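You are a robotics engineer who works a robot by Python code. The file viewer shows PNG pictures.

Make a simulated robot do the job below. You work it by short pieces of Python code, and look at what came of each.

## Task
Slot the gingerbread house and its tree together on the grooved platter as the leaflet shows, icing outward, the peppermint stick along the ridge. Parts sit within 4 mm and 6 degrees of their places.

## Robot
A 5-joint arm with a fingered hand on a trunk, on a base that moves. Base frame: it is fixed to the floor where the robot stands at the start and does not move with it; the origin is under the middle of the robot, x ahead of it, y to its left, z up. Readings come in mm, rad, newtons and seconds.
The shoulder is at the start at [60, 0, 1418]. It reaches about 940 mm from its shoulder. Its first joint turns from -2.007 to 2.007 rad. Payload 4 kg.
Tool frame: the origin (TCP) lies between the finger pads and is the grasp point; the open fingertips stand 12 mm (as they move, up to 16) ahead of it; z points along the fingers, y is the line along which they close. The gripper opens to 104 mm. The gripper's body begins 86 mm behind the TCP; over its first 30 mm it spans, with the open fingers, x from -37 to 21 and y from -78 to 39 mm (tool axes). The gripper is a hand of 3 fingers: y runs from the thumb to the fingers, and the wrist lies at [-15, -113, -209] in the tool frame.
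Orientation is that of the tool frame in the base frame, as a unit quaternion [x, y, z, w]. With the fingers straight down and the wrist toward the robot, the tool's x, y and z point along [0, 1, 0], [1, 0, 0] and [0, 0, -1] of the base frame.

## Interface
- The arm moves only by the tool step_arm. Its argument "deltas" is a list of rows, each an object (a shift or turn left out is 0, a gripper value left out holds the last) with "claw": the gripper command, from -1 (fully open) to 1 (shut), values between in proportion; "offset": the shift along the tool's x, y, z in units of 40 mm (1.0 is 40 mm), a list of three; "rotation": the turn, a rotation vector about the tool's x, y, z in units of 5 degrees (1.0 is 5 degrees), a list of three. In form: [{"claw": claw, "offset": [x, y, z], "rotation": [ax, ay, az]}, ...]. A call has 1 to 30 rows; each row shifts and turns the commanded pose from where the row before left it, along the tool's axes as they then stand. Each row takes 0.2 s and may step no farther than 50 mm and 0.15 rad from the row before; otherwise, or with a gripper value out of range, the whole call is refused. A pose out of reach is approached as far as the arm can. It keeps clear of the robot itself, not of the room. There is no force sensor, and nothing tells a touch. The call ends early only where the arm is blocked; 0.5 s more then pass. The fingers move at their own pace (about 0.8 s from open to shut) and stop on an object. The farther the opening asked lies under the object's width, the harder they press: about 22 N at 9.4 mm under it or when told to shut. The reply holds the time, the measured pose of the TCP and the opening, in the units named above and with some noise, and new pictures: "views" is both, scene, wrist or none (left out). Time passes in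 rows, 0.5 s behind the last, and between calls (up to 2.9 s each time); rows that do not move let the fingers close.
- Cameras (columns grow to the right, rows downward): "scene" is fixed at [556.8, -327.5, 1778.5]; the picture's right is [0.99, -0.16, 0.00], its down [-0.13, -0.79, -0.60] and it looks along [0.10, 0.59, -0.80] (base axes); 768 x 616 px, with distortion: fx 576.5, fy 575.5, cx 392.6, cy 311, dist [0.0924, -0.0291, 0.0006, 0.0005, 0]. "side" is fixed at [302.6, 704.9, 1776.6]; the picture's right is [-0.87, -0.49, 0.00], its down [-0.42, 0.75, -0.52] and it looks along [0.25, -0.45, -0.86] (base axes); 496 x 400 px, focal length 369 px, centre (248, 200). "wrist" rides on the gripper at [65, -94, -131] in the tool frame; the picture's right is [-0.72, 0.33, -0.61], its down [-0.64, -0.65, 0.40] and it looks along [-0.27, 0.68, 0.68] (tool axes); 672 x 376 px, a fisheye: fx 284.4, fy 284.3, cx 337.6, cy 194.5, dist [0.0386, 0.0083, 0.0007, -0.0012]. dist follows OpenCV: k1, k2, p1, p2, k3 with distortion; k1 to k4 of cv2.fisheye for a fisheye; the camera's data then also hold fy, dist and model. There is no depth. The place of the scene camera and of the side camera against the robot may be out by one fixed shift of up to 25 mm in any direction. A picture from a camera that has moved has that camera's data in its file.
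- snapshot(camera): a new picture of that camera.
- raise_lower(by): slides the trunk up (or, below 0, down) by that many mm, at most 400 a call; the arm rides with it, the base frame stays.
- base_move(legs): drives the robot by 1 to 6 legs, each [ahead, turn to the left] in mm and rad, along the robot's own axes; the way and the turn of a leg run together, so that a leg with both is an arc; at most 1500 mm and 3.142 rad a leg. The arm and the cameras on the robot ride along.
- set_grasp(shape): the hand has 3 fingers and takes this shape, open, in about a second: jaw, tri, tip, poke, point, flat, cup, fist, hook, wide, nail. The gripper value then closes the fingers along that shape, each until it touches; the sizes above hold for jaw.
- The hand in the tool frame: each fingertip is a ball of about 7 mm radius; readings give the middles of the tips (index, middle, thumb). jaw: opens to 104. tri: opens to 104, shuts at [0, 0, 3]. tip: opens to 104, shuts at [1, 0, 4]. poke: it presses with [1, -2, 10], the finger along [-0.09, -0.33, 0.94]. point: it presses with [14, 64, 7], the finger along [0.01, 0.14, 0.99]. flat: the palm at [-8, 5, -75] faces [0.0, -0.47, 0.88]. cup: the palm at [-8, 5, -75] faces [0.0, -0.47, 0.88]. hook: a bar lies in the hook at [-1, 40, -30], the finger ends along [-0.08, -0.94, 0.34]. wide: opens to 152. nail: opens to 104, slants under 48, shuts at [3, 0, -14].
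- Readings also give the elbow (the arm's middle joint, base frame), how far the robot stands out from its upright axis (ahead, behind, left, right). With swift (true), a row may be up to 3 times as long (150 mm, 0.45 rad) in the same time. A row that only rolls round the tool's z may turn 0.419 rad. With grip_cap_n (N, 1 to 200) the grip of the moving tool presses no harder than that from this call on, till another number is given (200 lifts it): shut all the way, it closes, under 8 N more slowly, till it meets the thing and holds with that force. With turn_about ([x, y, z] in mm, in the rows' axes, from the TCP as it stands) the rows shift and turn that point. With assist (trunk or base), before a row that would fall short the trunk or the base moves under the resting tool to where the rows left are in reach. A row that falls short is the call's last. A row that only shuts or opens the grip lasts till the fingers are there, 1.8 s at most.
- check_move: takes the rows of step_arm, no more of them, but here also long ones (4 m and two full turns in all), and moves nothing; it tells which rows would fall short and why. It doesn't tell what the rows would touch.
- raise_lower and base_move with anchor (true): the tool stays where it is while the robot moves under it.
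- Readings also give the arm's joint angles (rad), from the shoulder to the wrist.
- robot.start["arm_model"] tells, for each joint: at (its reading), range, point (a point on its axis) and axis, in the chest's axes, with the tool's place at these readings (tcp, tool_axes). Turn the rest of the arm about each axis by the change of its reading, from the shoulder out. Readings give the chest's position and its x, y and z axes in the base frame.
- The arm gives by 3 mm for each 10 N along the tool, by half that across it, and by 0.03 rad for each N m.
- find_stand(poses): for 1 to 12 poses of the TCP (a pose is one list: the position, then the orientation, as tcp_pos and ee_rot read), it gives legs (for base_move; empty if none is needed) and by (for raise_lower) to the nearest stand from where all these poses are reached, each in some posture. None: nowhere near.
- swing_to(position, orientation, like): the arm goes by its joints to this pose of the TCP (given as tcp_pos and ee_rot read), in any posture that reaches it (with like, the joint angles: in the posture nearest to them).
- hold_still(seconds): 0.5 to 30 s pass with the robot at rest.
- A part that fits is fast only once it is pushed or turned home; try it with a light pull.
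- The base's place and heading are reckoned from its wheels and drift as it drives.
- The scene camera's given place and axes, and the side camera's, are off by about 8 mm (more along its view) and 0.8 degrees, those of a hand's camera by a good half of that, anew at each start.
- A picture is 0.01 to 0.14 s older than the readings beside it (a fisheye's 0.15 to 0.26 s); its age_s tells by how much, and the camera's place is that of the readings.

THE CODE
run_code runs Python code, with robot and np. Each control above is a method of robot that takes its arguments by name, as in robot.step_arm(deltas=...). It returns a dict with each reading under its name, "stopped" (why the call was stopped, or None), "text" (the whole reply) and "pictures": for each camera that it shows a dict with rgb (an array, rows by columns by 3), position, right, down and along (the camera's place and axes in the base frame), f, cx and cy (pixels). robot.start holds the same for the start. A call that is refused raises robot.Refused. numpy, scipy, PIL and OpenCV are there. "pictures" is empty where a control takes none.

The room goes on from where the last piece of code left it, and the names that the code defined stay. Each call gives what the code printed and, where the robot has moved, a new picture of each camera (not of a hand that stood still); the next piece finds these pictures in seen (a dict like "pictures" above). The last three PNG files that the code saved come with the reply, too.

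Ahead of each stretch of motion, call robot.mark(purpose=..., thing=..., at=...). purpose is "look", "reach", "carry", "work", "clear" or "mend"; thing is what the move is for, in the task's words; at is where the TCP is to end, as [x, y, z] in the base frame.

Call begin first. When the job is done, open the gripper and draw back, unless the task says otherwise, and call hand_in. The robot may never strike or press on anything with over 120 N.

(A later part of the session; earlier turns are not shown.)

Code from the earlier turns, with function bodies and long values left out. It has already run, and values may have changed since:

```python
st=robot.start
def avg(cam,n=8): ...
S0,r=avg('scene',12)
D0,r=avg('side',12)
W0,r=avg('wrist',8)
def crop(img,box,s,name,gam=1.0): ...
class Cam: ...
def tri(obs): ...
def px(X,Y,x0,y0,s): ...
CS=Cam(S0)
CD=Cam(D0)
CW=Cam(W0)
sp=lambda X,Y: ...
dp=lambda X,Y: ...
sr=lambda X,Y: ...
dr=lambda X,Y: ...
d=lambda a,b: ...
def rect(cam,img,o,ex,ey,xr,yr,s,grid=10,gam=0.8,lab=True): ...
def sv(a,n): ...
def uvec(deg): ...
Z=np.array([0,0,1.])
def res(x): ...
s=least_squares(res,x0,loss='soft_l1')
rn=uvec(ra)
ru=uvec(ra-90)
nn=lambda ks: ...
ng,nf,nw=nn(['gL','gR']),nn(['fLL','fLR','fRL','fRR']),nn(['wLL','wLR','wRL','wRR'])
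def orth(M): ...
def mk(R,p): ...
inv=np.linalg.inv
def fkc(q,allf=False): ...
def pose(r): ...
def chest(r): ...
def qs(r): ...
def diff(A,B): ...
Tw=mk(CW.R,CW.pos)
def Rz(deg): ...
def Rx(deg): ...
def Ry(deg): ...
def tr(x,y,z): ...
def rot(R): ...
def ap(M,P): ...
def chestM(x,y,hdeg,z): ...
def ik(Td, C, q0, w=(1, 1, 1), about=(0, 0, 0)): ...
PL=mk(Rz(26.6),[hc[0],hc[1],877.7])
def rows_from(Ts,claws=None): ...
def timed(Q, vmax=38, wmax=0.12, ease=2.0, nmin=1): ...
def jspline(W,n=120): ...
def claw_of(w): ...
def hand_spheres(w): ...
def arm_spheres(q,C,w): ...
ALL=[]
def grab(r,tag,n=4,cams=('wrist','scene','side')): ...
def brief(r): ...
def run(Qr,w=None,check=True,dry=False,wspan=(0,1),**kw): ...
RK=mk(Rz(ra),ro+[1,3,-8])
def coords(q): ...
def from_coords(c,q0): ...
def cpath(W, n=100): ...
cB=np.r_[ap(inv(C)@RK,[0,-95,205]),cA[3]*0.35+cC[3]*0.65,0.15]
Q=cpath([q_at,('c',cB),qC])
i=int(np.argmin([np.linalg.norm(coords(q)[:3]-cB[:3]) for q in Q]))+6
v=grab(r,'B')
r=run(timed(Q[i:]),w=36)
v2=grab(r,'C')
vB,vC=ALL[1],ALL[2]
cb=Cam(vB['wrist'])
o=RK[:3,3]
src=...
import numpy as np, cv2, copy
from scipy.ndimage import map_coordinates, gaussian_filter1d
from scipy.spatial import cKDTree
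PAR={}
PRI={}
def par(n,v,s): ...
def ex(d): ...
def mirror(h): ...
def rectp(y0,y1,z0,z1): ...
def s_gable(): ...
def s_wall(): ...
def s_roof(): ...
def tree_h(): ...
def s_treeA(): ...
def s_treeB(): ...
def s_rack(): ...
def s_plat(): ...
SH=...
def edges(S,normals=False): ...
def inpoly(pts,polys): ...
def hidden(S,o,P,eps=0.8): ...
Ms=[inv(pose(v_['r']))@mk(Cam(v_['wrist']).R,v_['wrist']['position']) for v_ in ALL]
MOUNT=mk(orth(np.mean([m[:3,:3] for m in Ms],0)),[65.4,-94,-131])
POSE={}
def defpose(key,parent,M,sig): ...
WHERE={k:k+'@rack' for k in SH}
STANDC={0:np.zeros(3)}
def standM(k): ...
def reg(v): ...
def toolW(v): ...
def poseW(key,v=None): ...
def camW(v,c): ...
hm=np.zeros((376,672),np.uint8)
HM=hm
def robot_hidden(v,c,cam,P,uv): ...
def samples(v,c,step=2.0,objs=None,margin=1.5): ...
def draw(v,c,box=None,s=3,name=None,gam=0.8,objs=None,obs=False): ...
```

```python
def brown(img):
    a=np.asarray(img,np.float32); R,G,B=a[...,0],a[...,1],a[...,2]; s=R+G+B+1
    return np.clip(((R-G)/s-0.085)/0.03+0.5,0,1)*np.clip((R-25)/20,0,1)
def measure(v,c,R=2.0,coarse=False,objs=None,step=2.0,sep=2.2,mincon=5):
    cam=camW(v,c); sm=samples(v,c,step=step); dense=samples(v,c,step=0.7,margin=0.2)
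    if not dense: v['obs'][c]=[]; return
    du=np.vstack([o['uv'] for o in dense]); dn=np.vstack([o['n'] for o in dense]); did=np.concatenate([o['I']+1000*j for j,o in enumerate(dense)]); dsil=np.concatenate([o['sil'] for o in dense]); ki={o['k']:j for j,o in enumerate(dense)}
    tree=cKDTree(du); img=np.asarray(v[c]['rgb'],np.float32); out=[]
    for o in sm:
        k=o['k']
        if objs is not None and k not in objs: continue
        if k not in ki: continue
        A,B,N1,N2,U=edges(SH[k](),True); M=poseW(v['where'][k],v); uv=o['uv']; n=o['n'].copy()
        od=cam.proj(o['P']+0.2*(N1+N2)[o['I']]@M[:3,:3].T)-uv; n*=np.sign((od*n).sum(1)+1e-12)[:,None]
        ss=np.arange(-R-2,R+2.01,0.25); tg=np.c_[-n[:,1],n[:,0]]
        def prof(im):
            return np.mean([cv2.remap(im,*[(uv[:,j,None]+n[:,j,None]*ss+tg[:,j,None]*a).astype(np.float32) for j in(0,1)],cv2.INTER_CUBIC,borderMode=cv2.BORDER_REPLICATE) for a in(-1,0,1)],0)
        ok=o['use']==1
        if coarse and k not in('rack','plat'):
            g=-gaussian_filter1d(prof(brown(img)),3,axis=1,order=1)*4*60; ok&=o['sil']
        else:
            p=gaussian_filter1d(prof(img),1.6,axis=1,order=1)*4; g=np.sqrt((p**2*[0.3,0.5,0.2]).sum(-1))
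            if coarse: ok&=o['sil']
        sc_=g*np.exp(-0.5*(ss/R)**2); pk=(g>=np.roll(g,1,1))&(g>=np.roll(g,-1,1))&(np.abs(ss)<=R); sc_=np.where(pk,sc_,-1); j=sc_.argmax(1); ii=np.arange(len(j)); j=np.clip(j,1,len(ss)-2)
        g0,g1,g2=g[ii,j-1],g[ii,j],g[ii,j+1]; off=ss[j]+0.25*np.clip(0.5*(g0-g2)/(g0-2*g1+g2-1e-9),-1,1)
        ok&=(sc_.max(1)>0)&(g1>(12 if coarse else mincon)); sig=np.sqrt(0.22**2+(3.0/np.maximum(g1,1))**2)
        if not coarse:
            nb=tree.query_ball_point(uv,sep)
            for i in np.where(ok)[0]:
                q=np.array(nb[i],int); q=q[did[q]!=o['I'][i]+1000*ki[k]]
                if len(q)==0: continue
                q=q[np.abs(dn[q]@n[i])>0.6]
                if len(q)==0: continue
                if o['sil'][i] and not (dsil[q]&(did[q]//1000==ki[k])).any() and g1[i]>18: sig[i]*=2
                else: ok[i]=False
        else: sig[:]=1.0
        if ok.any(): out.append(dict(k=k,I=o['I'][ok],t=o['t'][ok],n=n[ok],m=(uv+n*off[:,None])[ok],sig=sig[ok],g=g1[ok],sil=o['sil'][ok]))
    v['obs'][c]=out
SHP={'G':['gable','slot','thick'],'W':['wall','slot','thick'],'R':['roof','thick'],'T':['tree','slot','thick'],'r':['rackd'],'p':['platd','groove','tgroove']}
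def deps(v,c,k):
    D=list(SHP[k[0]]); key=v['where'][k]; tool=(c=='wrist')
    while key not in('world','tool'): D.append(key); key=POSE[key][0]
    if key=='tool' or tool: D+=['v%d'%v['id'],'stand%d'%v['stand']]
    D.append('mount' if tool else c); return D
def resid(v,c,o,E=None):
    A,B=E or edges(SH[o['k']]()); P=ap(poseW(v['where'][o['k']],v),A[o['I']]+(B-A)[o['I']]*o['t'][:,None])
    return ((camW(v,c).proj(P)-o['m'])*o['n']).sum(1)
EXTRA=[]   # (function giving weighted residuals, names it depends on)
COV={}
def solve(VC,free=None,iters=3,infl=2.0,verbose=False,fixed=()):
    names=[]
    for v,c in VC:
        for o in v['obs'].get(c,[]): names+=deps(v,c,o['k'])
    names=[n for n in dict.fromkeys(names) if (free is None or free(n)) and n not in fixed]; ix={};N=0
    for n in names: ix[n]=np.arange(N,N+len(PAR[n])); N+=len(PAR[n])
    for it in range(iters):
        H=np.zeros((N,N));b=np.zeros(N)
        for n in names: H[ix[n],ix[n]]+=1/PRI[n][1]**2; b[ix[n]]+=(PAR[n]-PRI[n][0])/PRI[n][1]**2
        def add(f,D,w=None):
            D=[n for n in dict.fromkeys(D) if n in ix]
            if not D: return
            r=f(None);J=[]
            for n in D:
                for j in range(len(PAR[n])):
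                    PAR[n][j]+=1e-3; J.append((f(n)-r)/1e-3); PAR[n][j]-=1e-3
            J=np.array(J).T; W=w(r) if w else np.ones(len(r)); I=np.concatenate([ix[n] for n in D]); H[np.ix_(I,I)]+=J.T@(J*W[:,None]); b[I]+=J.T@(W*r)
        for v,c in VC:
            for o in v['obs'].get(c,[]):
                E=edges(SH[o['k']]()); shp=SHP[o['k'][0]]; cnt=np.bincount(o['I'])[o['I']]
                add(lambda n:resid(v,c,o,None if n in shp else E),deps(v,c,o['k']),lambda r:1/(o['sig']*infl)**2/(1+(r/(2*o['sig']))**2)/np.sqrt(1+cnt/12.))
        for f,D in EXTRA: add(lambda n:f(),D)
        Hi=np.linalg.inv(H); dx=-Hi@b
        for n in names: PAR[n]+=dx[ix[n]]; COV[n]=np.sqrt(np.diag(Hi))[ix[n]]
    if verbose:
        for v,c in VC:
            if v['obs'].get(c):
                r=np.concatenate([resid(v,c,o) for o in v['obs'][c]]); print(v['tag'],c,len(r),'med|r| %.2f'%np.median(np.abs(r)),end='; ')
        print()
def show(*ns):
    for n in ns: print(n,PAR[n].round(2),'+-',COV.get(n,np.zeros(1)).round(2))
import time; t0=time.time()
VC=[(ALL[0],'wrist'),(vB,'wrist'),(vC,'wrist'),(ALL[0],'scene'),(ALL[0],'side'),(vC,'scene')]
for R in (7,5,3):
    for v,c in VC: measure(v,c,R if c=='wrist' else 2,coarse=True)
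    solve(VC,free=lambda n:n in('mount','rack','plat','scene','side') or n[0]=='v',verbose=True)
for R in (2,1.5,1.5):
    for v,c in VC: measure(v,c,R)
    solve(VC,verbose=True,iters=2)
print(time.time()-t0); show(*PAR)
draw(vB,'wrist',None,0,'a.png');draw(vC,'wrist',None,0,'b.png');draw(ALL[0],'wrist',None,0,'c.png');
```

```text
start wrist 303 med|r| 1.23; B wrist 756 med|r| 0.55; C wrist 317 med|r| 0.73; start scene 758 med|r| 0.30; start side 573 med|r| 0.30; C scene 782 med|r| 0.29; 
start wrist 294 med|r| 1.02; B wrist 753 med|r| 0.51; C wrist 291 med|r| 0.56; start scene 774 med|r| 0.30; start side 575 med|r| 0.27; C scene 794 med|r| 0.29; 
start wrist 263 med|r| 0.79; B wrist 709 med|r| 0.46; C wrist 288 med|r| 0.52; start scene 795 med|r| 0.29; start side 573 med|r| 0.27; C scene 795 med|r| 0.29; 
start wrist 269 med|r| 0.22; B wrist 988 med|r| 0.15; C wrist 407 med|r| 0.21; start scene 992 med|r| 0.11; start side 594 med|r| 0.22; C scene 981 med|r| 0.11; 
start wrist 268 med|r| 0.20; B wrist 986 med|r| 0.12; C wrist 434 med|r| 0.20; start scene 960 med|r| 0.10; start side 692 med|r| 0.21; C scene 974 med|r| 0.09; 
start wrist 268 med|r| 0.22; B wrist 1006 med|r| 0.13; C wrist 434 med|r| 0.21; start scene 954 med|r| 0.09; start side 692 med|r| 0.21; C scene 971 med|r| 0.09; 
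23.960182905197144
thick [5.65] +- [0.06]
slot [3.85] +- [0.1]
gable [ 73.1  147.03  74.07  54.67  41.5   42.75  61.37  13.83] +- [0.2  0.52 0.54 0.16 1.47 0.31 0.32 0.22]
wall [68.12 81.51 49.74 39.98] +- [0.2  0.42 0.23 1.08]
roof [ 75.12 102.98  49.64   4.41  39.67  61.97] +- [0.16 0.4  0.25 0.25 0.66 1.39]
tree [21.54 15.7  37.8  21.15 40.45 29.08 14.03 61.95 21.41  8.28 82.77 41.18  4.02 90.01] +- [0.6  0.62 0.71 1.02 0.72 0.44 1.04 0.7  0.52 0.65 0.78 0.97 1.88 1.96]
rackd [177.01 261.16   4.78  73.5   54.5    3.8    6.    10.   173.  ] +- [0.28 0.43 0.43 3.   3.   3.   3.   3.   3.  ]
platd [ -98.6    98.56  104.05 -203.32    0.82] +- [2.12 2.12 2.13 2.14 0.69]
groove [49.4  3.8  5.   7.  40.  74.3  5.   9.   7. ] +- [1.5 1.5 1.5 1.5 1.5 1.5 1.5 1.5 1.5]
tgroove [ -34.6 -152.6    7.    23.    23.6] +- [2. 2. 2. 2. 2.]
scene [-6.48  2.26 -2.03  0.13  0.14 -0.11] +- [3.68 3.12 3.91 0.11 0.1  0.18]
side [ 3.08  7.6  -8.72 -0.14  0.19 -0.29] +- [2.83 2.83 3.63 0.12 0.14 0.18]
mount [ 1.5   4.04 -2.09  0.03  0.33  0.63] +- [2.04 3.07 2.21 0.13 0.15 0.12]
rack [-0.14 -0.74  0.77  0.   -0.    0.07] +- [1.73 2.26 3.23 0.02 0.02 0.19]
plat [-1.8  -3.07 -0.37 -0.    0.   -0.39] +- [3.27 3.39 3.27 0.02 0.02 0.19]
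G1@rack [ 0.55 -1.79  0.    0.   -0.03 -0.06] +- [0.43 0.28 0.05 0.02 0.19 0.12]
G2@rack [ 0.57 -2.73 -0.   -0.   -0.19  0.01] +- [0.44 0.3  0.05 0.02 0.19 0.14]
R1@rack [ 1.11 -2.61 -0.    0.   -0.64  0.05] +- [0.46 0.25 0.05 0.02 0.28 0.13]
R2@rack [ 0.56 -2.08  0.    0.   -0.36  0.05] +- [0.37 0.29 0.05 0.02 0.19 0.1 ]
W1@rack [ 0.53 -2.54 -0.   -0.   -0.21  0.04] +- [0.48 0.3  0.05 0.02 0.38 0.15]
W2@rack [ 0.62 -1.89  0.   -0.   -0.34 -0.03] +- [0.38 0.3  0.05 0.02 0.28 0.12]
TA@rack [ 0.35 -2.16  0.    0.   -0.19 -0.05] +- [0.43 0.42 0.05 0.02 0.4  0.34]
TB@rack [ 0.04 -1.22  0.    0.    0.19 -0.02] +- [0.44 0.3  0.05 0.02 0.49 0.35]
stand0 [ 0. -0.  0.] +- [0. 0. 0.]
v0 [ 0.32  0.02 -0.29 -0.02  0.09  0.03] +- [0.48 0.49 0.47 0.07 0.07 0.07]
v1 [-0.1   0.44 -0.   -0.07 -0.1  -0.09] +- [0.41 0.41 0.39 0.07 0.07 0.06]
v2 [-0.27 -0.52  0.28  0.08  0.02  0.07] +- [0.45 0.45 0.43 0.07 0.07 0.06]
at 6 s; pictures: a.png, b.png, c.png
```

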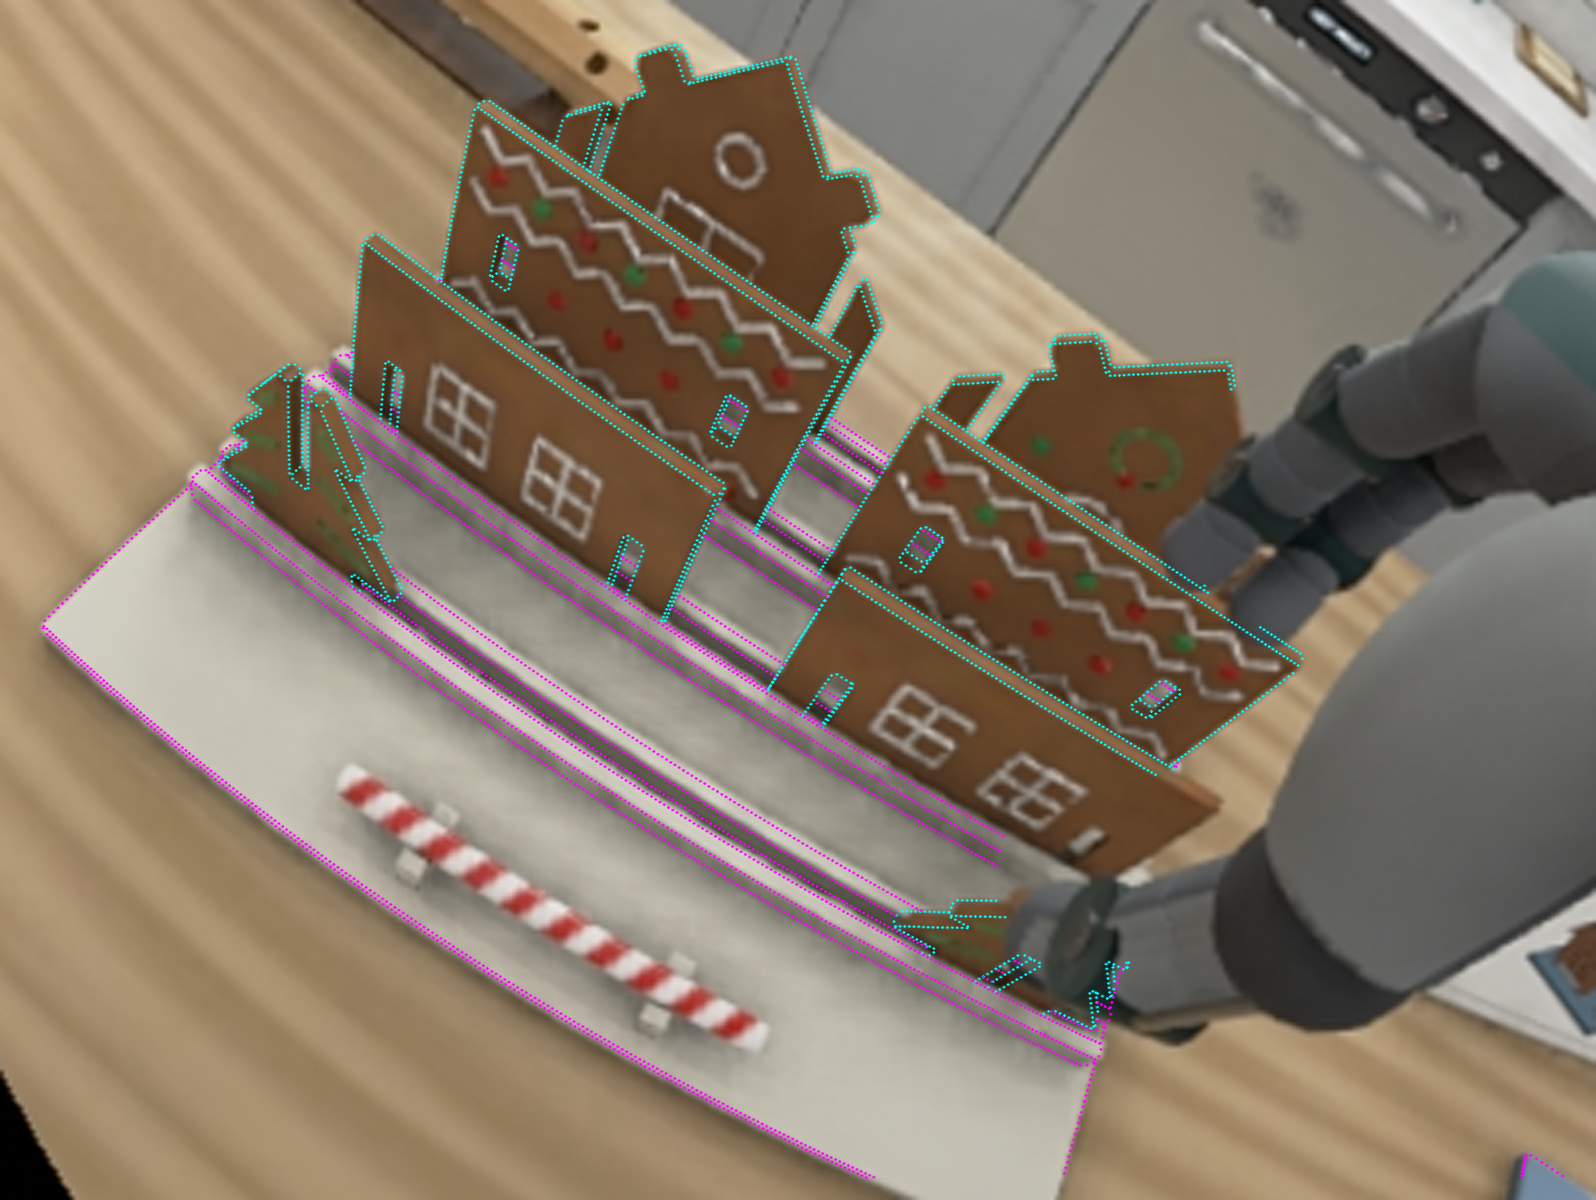

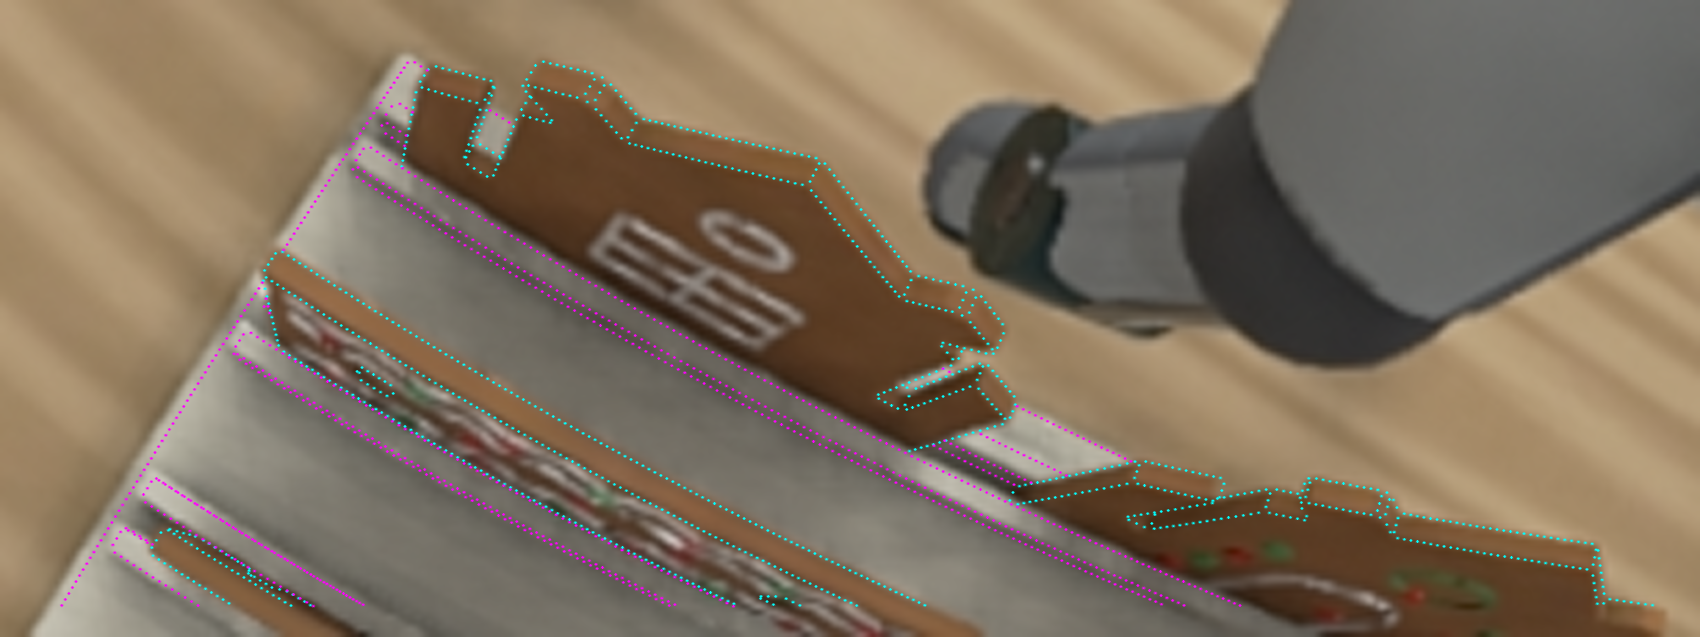

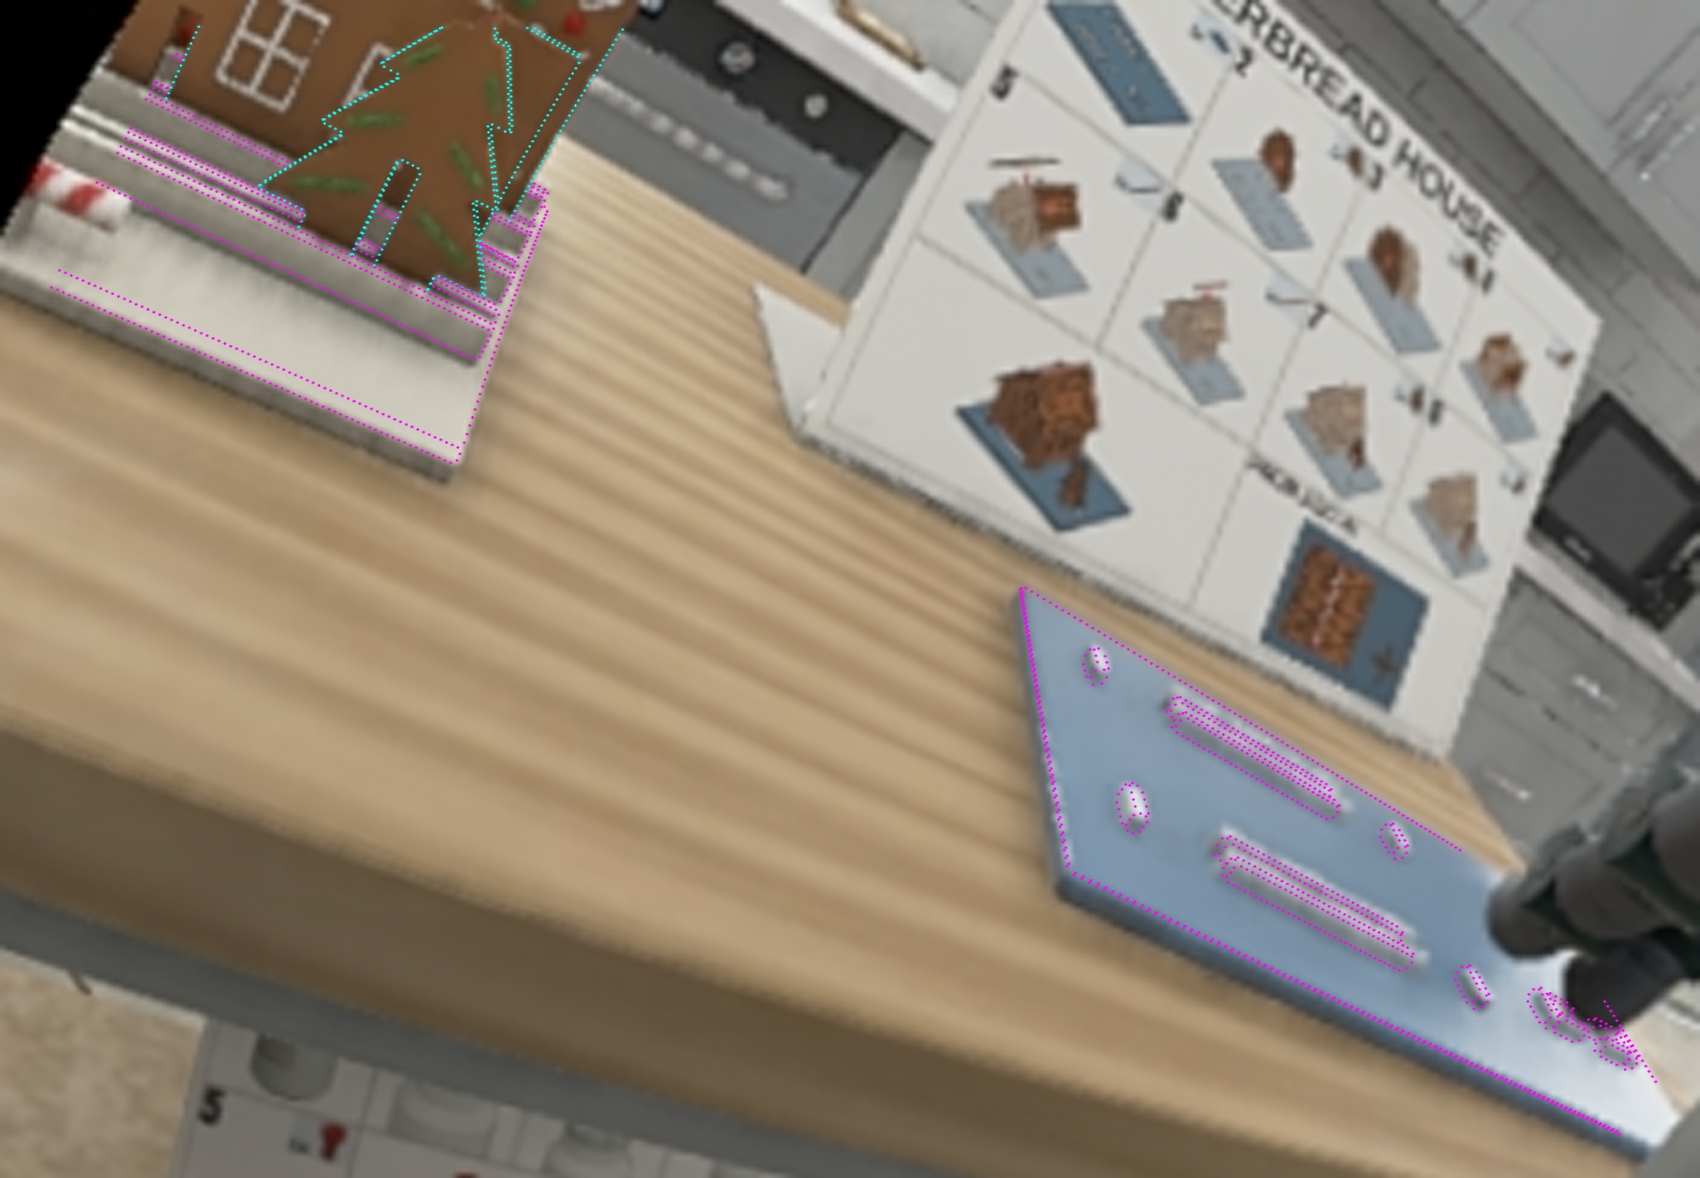

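```python
_edges0=edges
def edges(S,normals=False):
    out=_edges0(S,normals)
    if normals and len(S)>1:
        A,B,N1,N2,U=out; U=U.copy(); top=(np.abs(A[:,2])<1e-9)&(np.abs(B[:,2])<1e-9); U[(U==1)&~top]=0
        return A,B,N1,N2,U
    return out
PAR['rackd'][2]=8;PAR['platd'][4]=8;PRI['rackd'][0][2]=8;PRI['rackd'][1][2]=0.01;PRI['platd'][1][4]=0.01
for n in ('gable','wall','roof','tree'): PRI[n][1][:]=4
PAR['groove'][3]=10;PAR['groove'][8]=10;PRI['groove'][0][[3,8]]=10
for R in (3,3,2,1.5,1.5):
    for v,c in VC: measure(v,c,R if c=='wrist' else min(R,2))
    solve(VC,verbose=True,iters=2)
show(*PAR)
def tipview(v,c='wrist',s=8,name=None,box=None):
    cam=camW(v,c); ft=ap(toolW(v),v['r']['fingertips']); uv=cam.proj(ft)
    box=box or (int(uv[:,0].min()-25),int(uv[:,1].min()-25),int(uv[:,0].max()+30),min(int(uv[:,1].max()+25),v[c]['rgb'].shape[0])); a=draw(v,c,box,s,gam=0.6)
    for P in ft:
        dd=P-cam.pos; dd/=np.linalg.norm(dd); e1=np.cross(dd,[0.3,0.2,1]);e1/=np.linalg.norm(e1);e2=np.cross(dd,e1); t=np.linspace(0,2*np.pi,40)[:,None]
        for p in (cam.proj(P+7*(np.cos(t)*e1+np.sin(t)*e2))-box[:2]+.5)*s-.5: cv2.circle(a,(int(p[0]),int(p[1])),1,(255,255,0),-1)
    if name: sv(a,name)
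    return a
def hcat(L):
    h=max(a.shape[0] for a in L); return np.hstack([np.pad(a,((0,h-a.shape[0]),(0,4),(0,0))) for a in L])
sv(hcat([tipview(vB,s=6),tipview(vC,s=6)]),'a.png'); sv(hcat([tipview(vC,'scene',10),tipview(vC,'side',10)]),'b.png'); draw(ALL[0],'wrist',None,0,'c.png');
```

```text
start wrist 212 med|r| 0.32; B wrist 932 med|r| 0.15; C wrist 468 med|r| 0.27; start scene 687 med|r| 0.09; start side 607 med|r| 0.22; C scene 677 med|r| 0.09; 
start wrist 219 med|r| 0.29; B wrist 914 med|r| 0.15; C wrist 478 med|r| 0.22; start scene 693 med|r| 0.09; start side 554 med|r| 0.20; C scene 683 med|r| 0.09; 
start wrist 216 med|r| 0.27; B wrist 886 med|r| 0.12; C wrist 465 med|r| 0.20; start scene 697 med|r| 0.09; start side 556 med|r| 0.20; C scene 690 med|r| 0.09; 
start wrist 213 med|r| 0.25; B wrist 877 med|r| 0.12; C wrist 468 med|r| 0.20; start scene 690 med|r| 0.09; start side 555 med|r| 0.19; C scene 684 med|r| 0.09; 
start wrist 215 med|r| 0.26; B wrist 886 med|r| 0.12; C wrist 467 med|r| 0.19; start scene 692 med|r| 0.09; start side 557 med|r| 0.18; C scene 687 med|r| 0.09; 
thick [5.66] +- [0.06]
slot [3.87] +- [0.1]
gable [ 72.9  148.67  75.93  54.54  41.16  42.65  61.23  13.82] +- [0.21 0.56 0.58 0.16 1.45 0.31 0.33 0.22]
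wall [68.17 83.2  49.77 40.73] +- [0.2  0.46 0.24 1.24]
roof [ 75.2  104.85  49.73   4.39  41.28  63.11] +- [0.17 0.44 0.27 0.27 1.19 1.78]
tree [22.   13.07 39.65 22.05 43.12 28.98 13.22 64.38 21.44  8.03 84.88 42.07  4.02 90.01] +- [4.   0.62 0.72 0.99 0.88 0.43 1.35 0.82 0.58 0.7  0.97 1.09 3.49 3.7 ]
rackd [178.25 261.97   8.    73.5   54.5    3.8    6.    10.   173.  ] +- [0.32 0.45 0.01 3.   3.   3.   3.   3.   3.  ]
platd [ -98.74   98.74  104.09 -203.37    8.  ] +- [2.13 2.13 2.33 2.34 0.01]
groove [49.4  3.8  5.  10.  40.  74.3  5.   9.  10. ] +- [1.5 1.5 1.5 1.5 1.5 1.5 1.5 1.5 1.5]
tgroove [ -34.6 -152.6    7.    23.    23.6] +- [2. 2. 2. 2. 2.]
scene [-3.44  2.13 -2.33  0.16  0.19 -0.08] +- [3.95 3.18 4.17 0.13 0.11 0.19]
side [ 1.35  5.63 -6.22  0.03  0.   -0.26] +- [3.09 3.39 3.78 0.18 0.17 0.18]
mount [ 3.54  3.28 -0.94 -0.07  0.28  0.54] +- [1.98 3.08 2.18 0.13 0.14 0.12]
rack [ 1.3  -1.66 -0.29  0.01 -0.    0.13] +- [1.83 2.24 3.24 0.02 0.02 0.19]
plat [-0.02 -3.78 -0.31 -0.   -0.   -0.37] +- [3.34 3.58 3.18 0.02 0.02 0.2 ]
G1@rack [ 0.27 -2.72  0.01  0.    0.08 -0.06] +- [0.49 0.28 0.05 0.02 0.21 0.12]
G2@rack [ 0.2  -3.33 -0.01 -0.   -0.04 -0.02] +- [0.48 0.31 0.05 0.02 0.2  0.14]
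R1@rack [ 1.18 -3.39 -0.    0.   -0.81 -0.03] +- [0.49 0.24 0.05 0.02 0.28 0.13]
R2@rack [ 0.8  -2.68  0.01  0.   -0.49 -0.04] +- [0.4  0.31 0.05 0.02 0.19 0.1 ]
W1@rack [ 0.5  -3.11 -0.    0.   -0.27 -0.02] +- [0.5  0.32 0.05 0.02 0.37 0.15]
W2@rack [ 0.8  -2.29  0.01 -0.   -0.35 -0.08] +- [0.41 0.31 0.05 0.02 0.27 0.13]
TA@rack [-0.17 -2.78  0.   -0.    0.19 -0.  ] +- [0.44 0.46 0.05 0.02 0.37 0.32]
TB@rack [-0.62 -1.96  0.    0.    0.54  0.03] +- [0.44 0.31 0.05 0.02 0.47 0.31]
stand0 [-0. -0.  0.] +- [0. 0. 0.]
v0 [ 0.25 -0.06 -0.13 -0.01  0.06 -0.02] +- [0.48 0.49 0.47 0.07 0.07 0.07]
v1 [ 0.    0.5  -0.52 -0.04 -0.01 -0.03] +- [0.41 0.42 0.38 0.07 0.07 0.06]
v2 [-0.32 -0.46  0.62  0.05 -0.05  0.05] +- [0.45 0.45 0.43 0.07 0.07 0.06]
at 6 s; pictures: a.png, b.png, c.png
```

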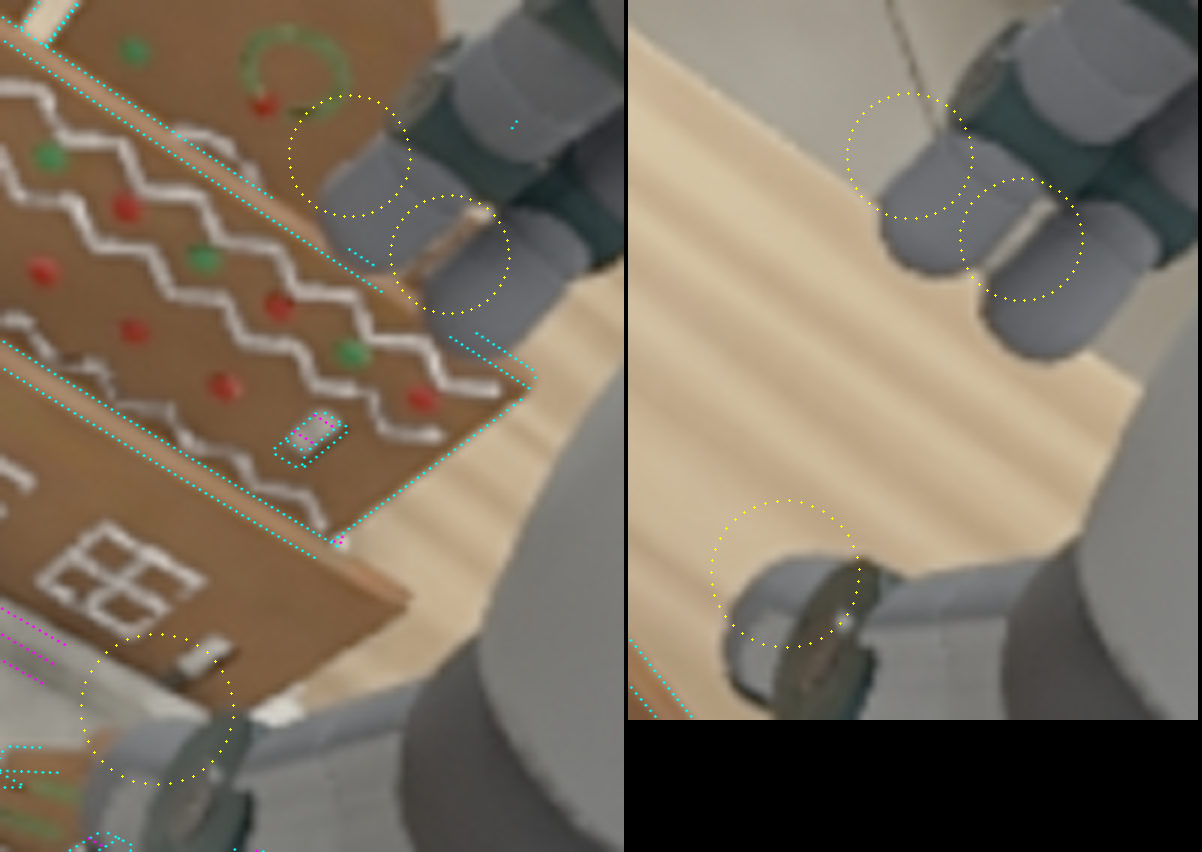

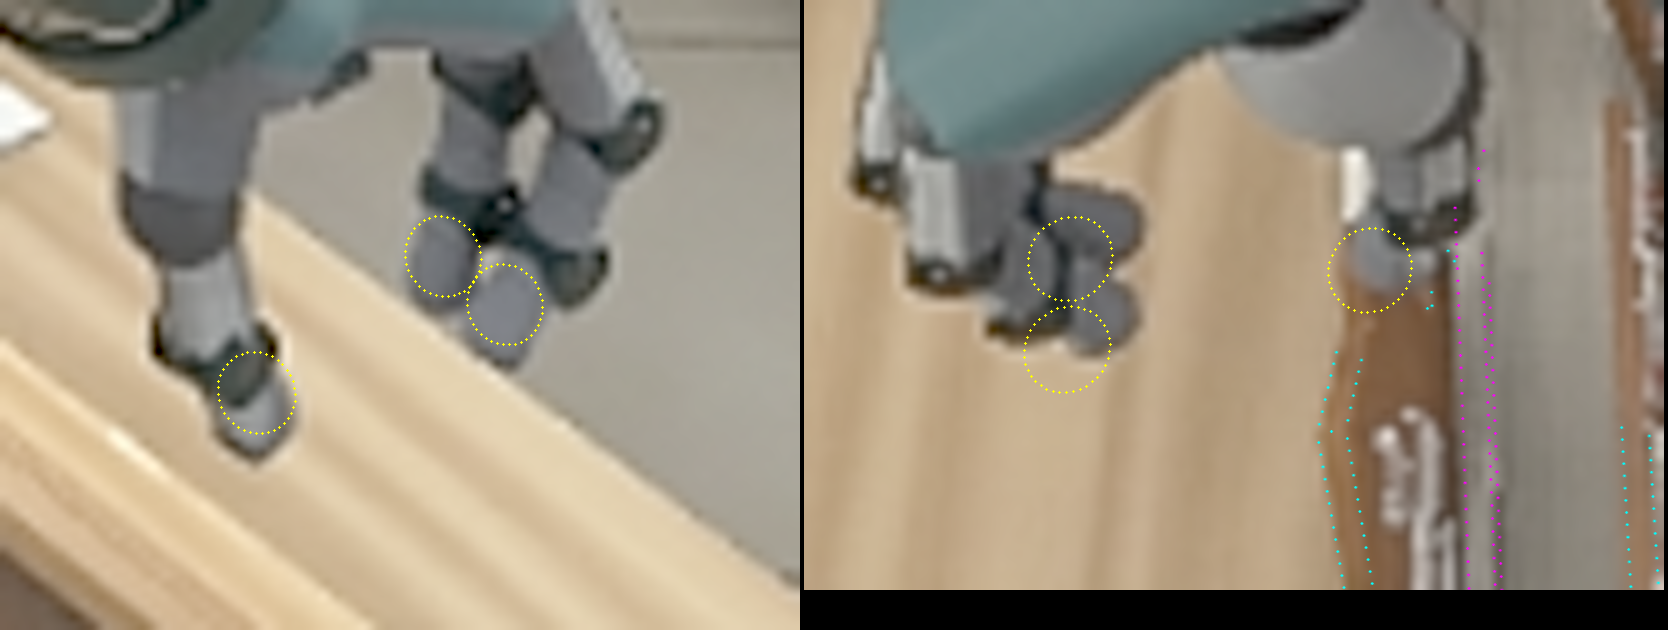

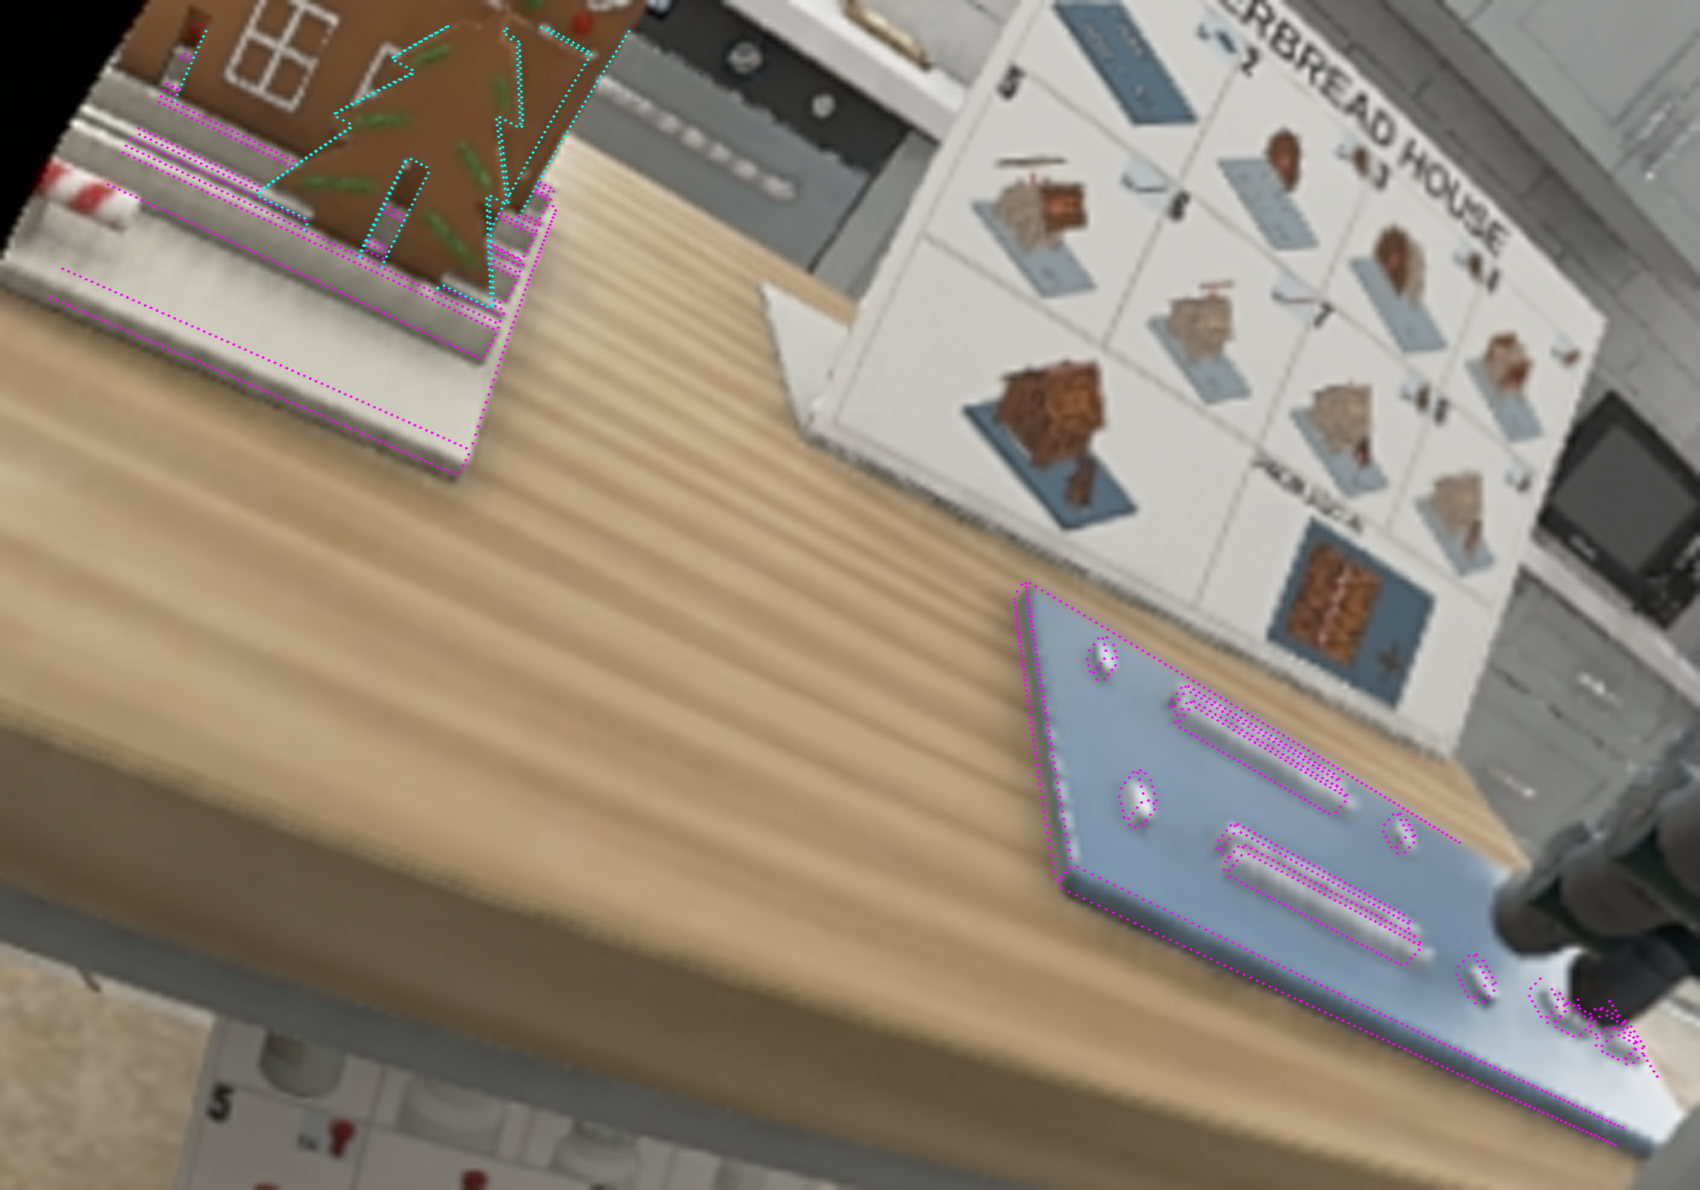

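```python
TIPOBS=[]
def addtip(v,c,i,off,sig):
    uv=camW(v,c).proj(ap(toolW(v),v['r']['fingertips'][i]))+np.array(off); TIPOBS.append((v,c,i,uv,sig))
for i,o_ in enumerate([(4.5,9.5),(5.3,7.5),(0.5,14)]): addtip(vB,'wrist',i,o_,1.5)
for i,o_ in enumerate([(5.2,10.2),(3.2,10.5),(2,9.2)]): addtip(vC,'wrist',i,o_,1.5)
for i,o_ in enumerate([(0.4,1.7),(-0.5,2.4),(-0.5,2.8)]): addtip(vC,'scene',i,o_,0.7)
for i,o_ in enumerate([(3.3,-3.4),(3.3,-3.6),(2.2,-2.0)]): addtip(vC,'side',i,o_,1.0)
def mkextra():
    EXTRA.clear()
    for v,c,i,uv,sig in TIPOBS:
        EXTRA.append((lambda v=v,c=c,i=i,uv=uv,sig=sig:(camW(v,c).proj(ap(toolW(v),v['r']['fingertips'][i]))-uv)/sig,['mount' if c=='wrist' else c,'v%d'%v['id'],'stand%d'%v['stand']]))
mkextra()
def edges(S,normals=False):
    out=_edges0(S,normals)
    if normals and len(S)>1:
        A,B,N1,N2,U=out; U=U.copy(); top=(np.abs(A[:,2])<1e-9)&(np.abs(B[:,2])<1e-9); U[(U==1)&~top]=0
        if len(S)==9: U[(U==2)&(A[:,2]>1)&(B[:,2]>1)]=1
        return A,B,N1,N2,U
    return out
# the rack's top lies lower than first thought
PAR['rack'][2]-=2.5; PAR['gable'][[1,2,4]]+=2.5; PAR['wall'][[1,3]]+=2.5; PAR['roof'][[1,4,5]]+=2.5; PAR['tree'][:]=PRI['tree'][0]; PAR['tree'][[1,4,7,10,11,13]]+=4; PAR['rackd'][7]=13
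solve(VC,free=lambda n:n in('mount','rack','plat','scene','side') or n[0]=='v',iters=1)
draw(ALL[0],'wrist',(0,0,180,120),6,'a.png');
for R in (2,2,1.5,1.5):
    for v,c in VC: measure(v,c,R if c=='wrist' else min(R,2))
    solve(VC,verbose=True,iters=2)
show(*PAR); print([f().round(1) for f,D in EXTRA])
draw(ALL[0],'wrist',(0,0,180,120),6,'b.png');draw(vB,'wrist',None,0,'c.png');
```

```text
start wrist 352 med|r| 0.26; B wrist 1555 med|r| 0.15; C wrist 630 med|r| 0.17; start scene 1102 med|r| 0.10; start side 945 med|r| 0.20; C scene 1090 med|r| 0.10; 
start wrist 349 med|r| 0.15; B wrist 1560 med|r| 0.11; C wrist 612 med|r| 0.16; start scene 1101 med|r| 0.08; start side 944 med|r| 0.21; C scene 1090 med|r| 0.08; 
start wrist 344 med|r| 0.15; B wrist 1559 med|r| 0.11; C wrist 643 med|r| 0.16; start scene 1094 med|r| 0.08; start side 903 med|r| 0.18; C scene 1085 med|r| 0.08; 
start wrist 338 med|r| 0.14; B wrist 1562 med|r| 0.11; C wrist 646 med|r| 0.16; start scene 1085 med|r| 0.08; start side 903 med|r| 0.18; C scene 1075 med|r| 0.08; 
thick [5.68] +- [0.06]
slot [3.92] +- [0.1]
gable [ 73.15 149.39  76.57  54.7   41.81  42.71  61.34  13.85] +- [0.2  0.48 0.52 0.16 1.51 0.31 0.32 0.22]
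wall [68.3  84.67 49.8  42.9 ] +- [0.18 0.36 0.19 0.97]
roof [ 75.29 105.81  49.72   4.38  42.41  65.02] +- [0.15 0.35 0.27 0.27 1.17 0.73]
tree [22.   16.23 39.45 22.05 45.15 29.23 13.46 66.19 21.38  8.04 86.95 45.15  4.   90.  ] +- [4.   0.54 0.77 1.1  0.78 0.44 1.24 0.66 0.58 0.7  0.78 1.17 4.   4.  ]
rackd [179.21 263.01   8.    74.24  54.72   3.79   6.76  14.82 174.05] +- [0.26 0.42 0.01 0.24 0.09 0.05 0.07 0.25 0.3 ]
platd [ -98.7    98.81  104.07 -203.26    8.  ] +- [2.13 2.13 2.25 2.26 0.01]
groove [49.4  3.8  5.  10.  40.  74.3  5.   9.  10. ] +- [1.5 1.5 1.5 1.5 1.5 1.5 1.5 1.5 1.5]
tgroove [ -34.6 -152.6    7.    23.    23.6] +- [2. 2. 2. 2. 2.]
scene [ 2.36  9.95  2.16 -0.05  0.31  0.15] +- [2.31 1.57 1.92 0.09 0.09 0.11]
side [ 3.46 11.56 -2.2   0.03  0.23  0.01] +- [2.13 1.9  1.63 0.13 0.14 0.11]
mount [ 2.6  -2.96  1.35 -0.1  -0.11  0.39] +- [0.44 0.49 0.82 0.09 0.1  0.08]
rack [ 4.51  2.46 -1.47  0.01 -0.01  0.34] +- [0.68 0.6  0.83 0.02 0.02 0.1 ]
plat [ 5.    0.48  0.47 -0.    0.   -0.11] +- [2.41 2.41 0.86 0.02 0.02 0.12]
G1@rack [ 1.02 -2.45  0.01  0.    0.39 -0.06] +- [0.45 0.19 0.05 0.02 0.2  0.1 ]
G2@rack [ 1.03 -3.44 -0.   -0.    0.26 -0.01] +- [0.45 0.25 0.05 0.02 0.19 0.13]
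R1@rack [ 1.82 -3.52 -0.    0.   -0.44  0.04] +- [0.47 0.21 0.05 0.02 0.28 0.12]
R2@rack [ 0.8  -2.77  0.01  0.    0.14  0.  ] +- [0.48 0.28 0.05 0.02 0.26 0.09]
W1@rack [ 0.94 -3.51 -0.   -0.    0.08 -0.01] +- [0.45 0.24 0.05 0.02 0.34 0.12]
W2@rack [ 1.11 -2.38  0.   -0.   -0.02 -0.07] +- [0.39 0.26 0.05 0.02 0.26 0.11]
TA@rack [-0.12 -3.13 -0.   -0.    0.56 -0.09] +- [0.44 0.39 0.05 0.02 0.37 0.34]
TB@rack [-0.32 -2.36  0.    0.    0.86  0.1 ] +- [0.45 0.3  0.05 0.02 0.49 0.33]
stand0 [-0. -0. -0.] +- [0. 0. 0.]
v0 [ 0.69 -0.02 -0.45 -0.    0.14 -0.02] +- [0.46 0.47 0.45 0.07 0.07 0.06]
v1 [-0.6   0.58 -0.28 -0.04 -0.1  -0.02] +- [0.37 0.36 0.37 0.06 0.06 0.06]
v2 [-0.18 -0.74  0.68  0.04 -0.02  0.07] +- [0.44 0.44 0.41 0.07 0.07 0.06]
[array([-0.8, -0.4]), array([-1.3,  1. ]), array([ 1.8, -1.5]), array([-1.3, -0.5]), array([ 0.1, -0.8]), array([0.8, 1.4]), array([-0.8,  0.8]), array([ 0.5, -0.2]), array([ 0.4, -0.6]), array([-0.2,  0.2]), array([-0.3,  0.6]), array([ 0.6, -0.9])]
at 6 s; pictures: a.png, b.png, c.png
```

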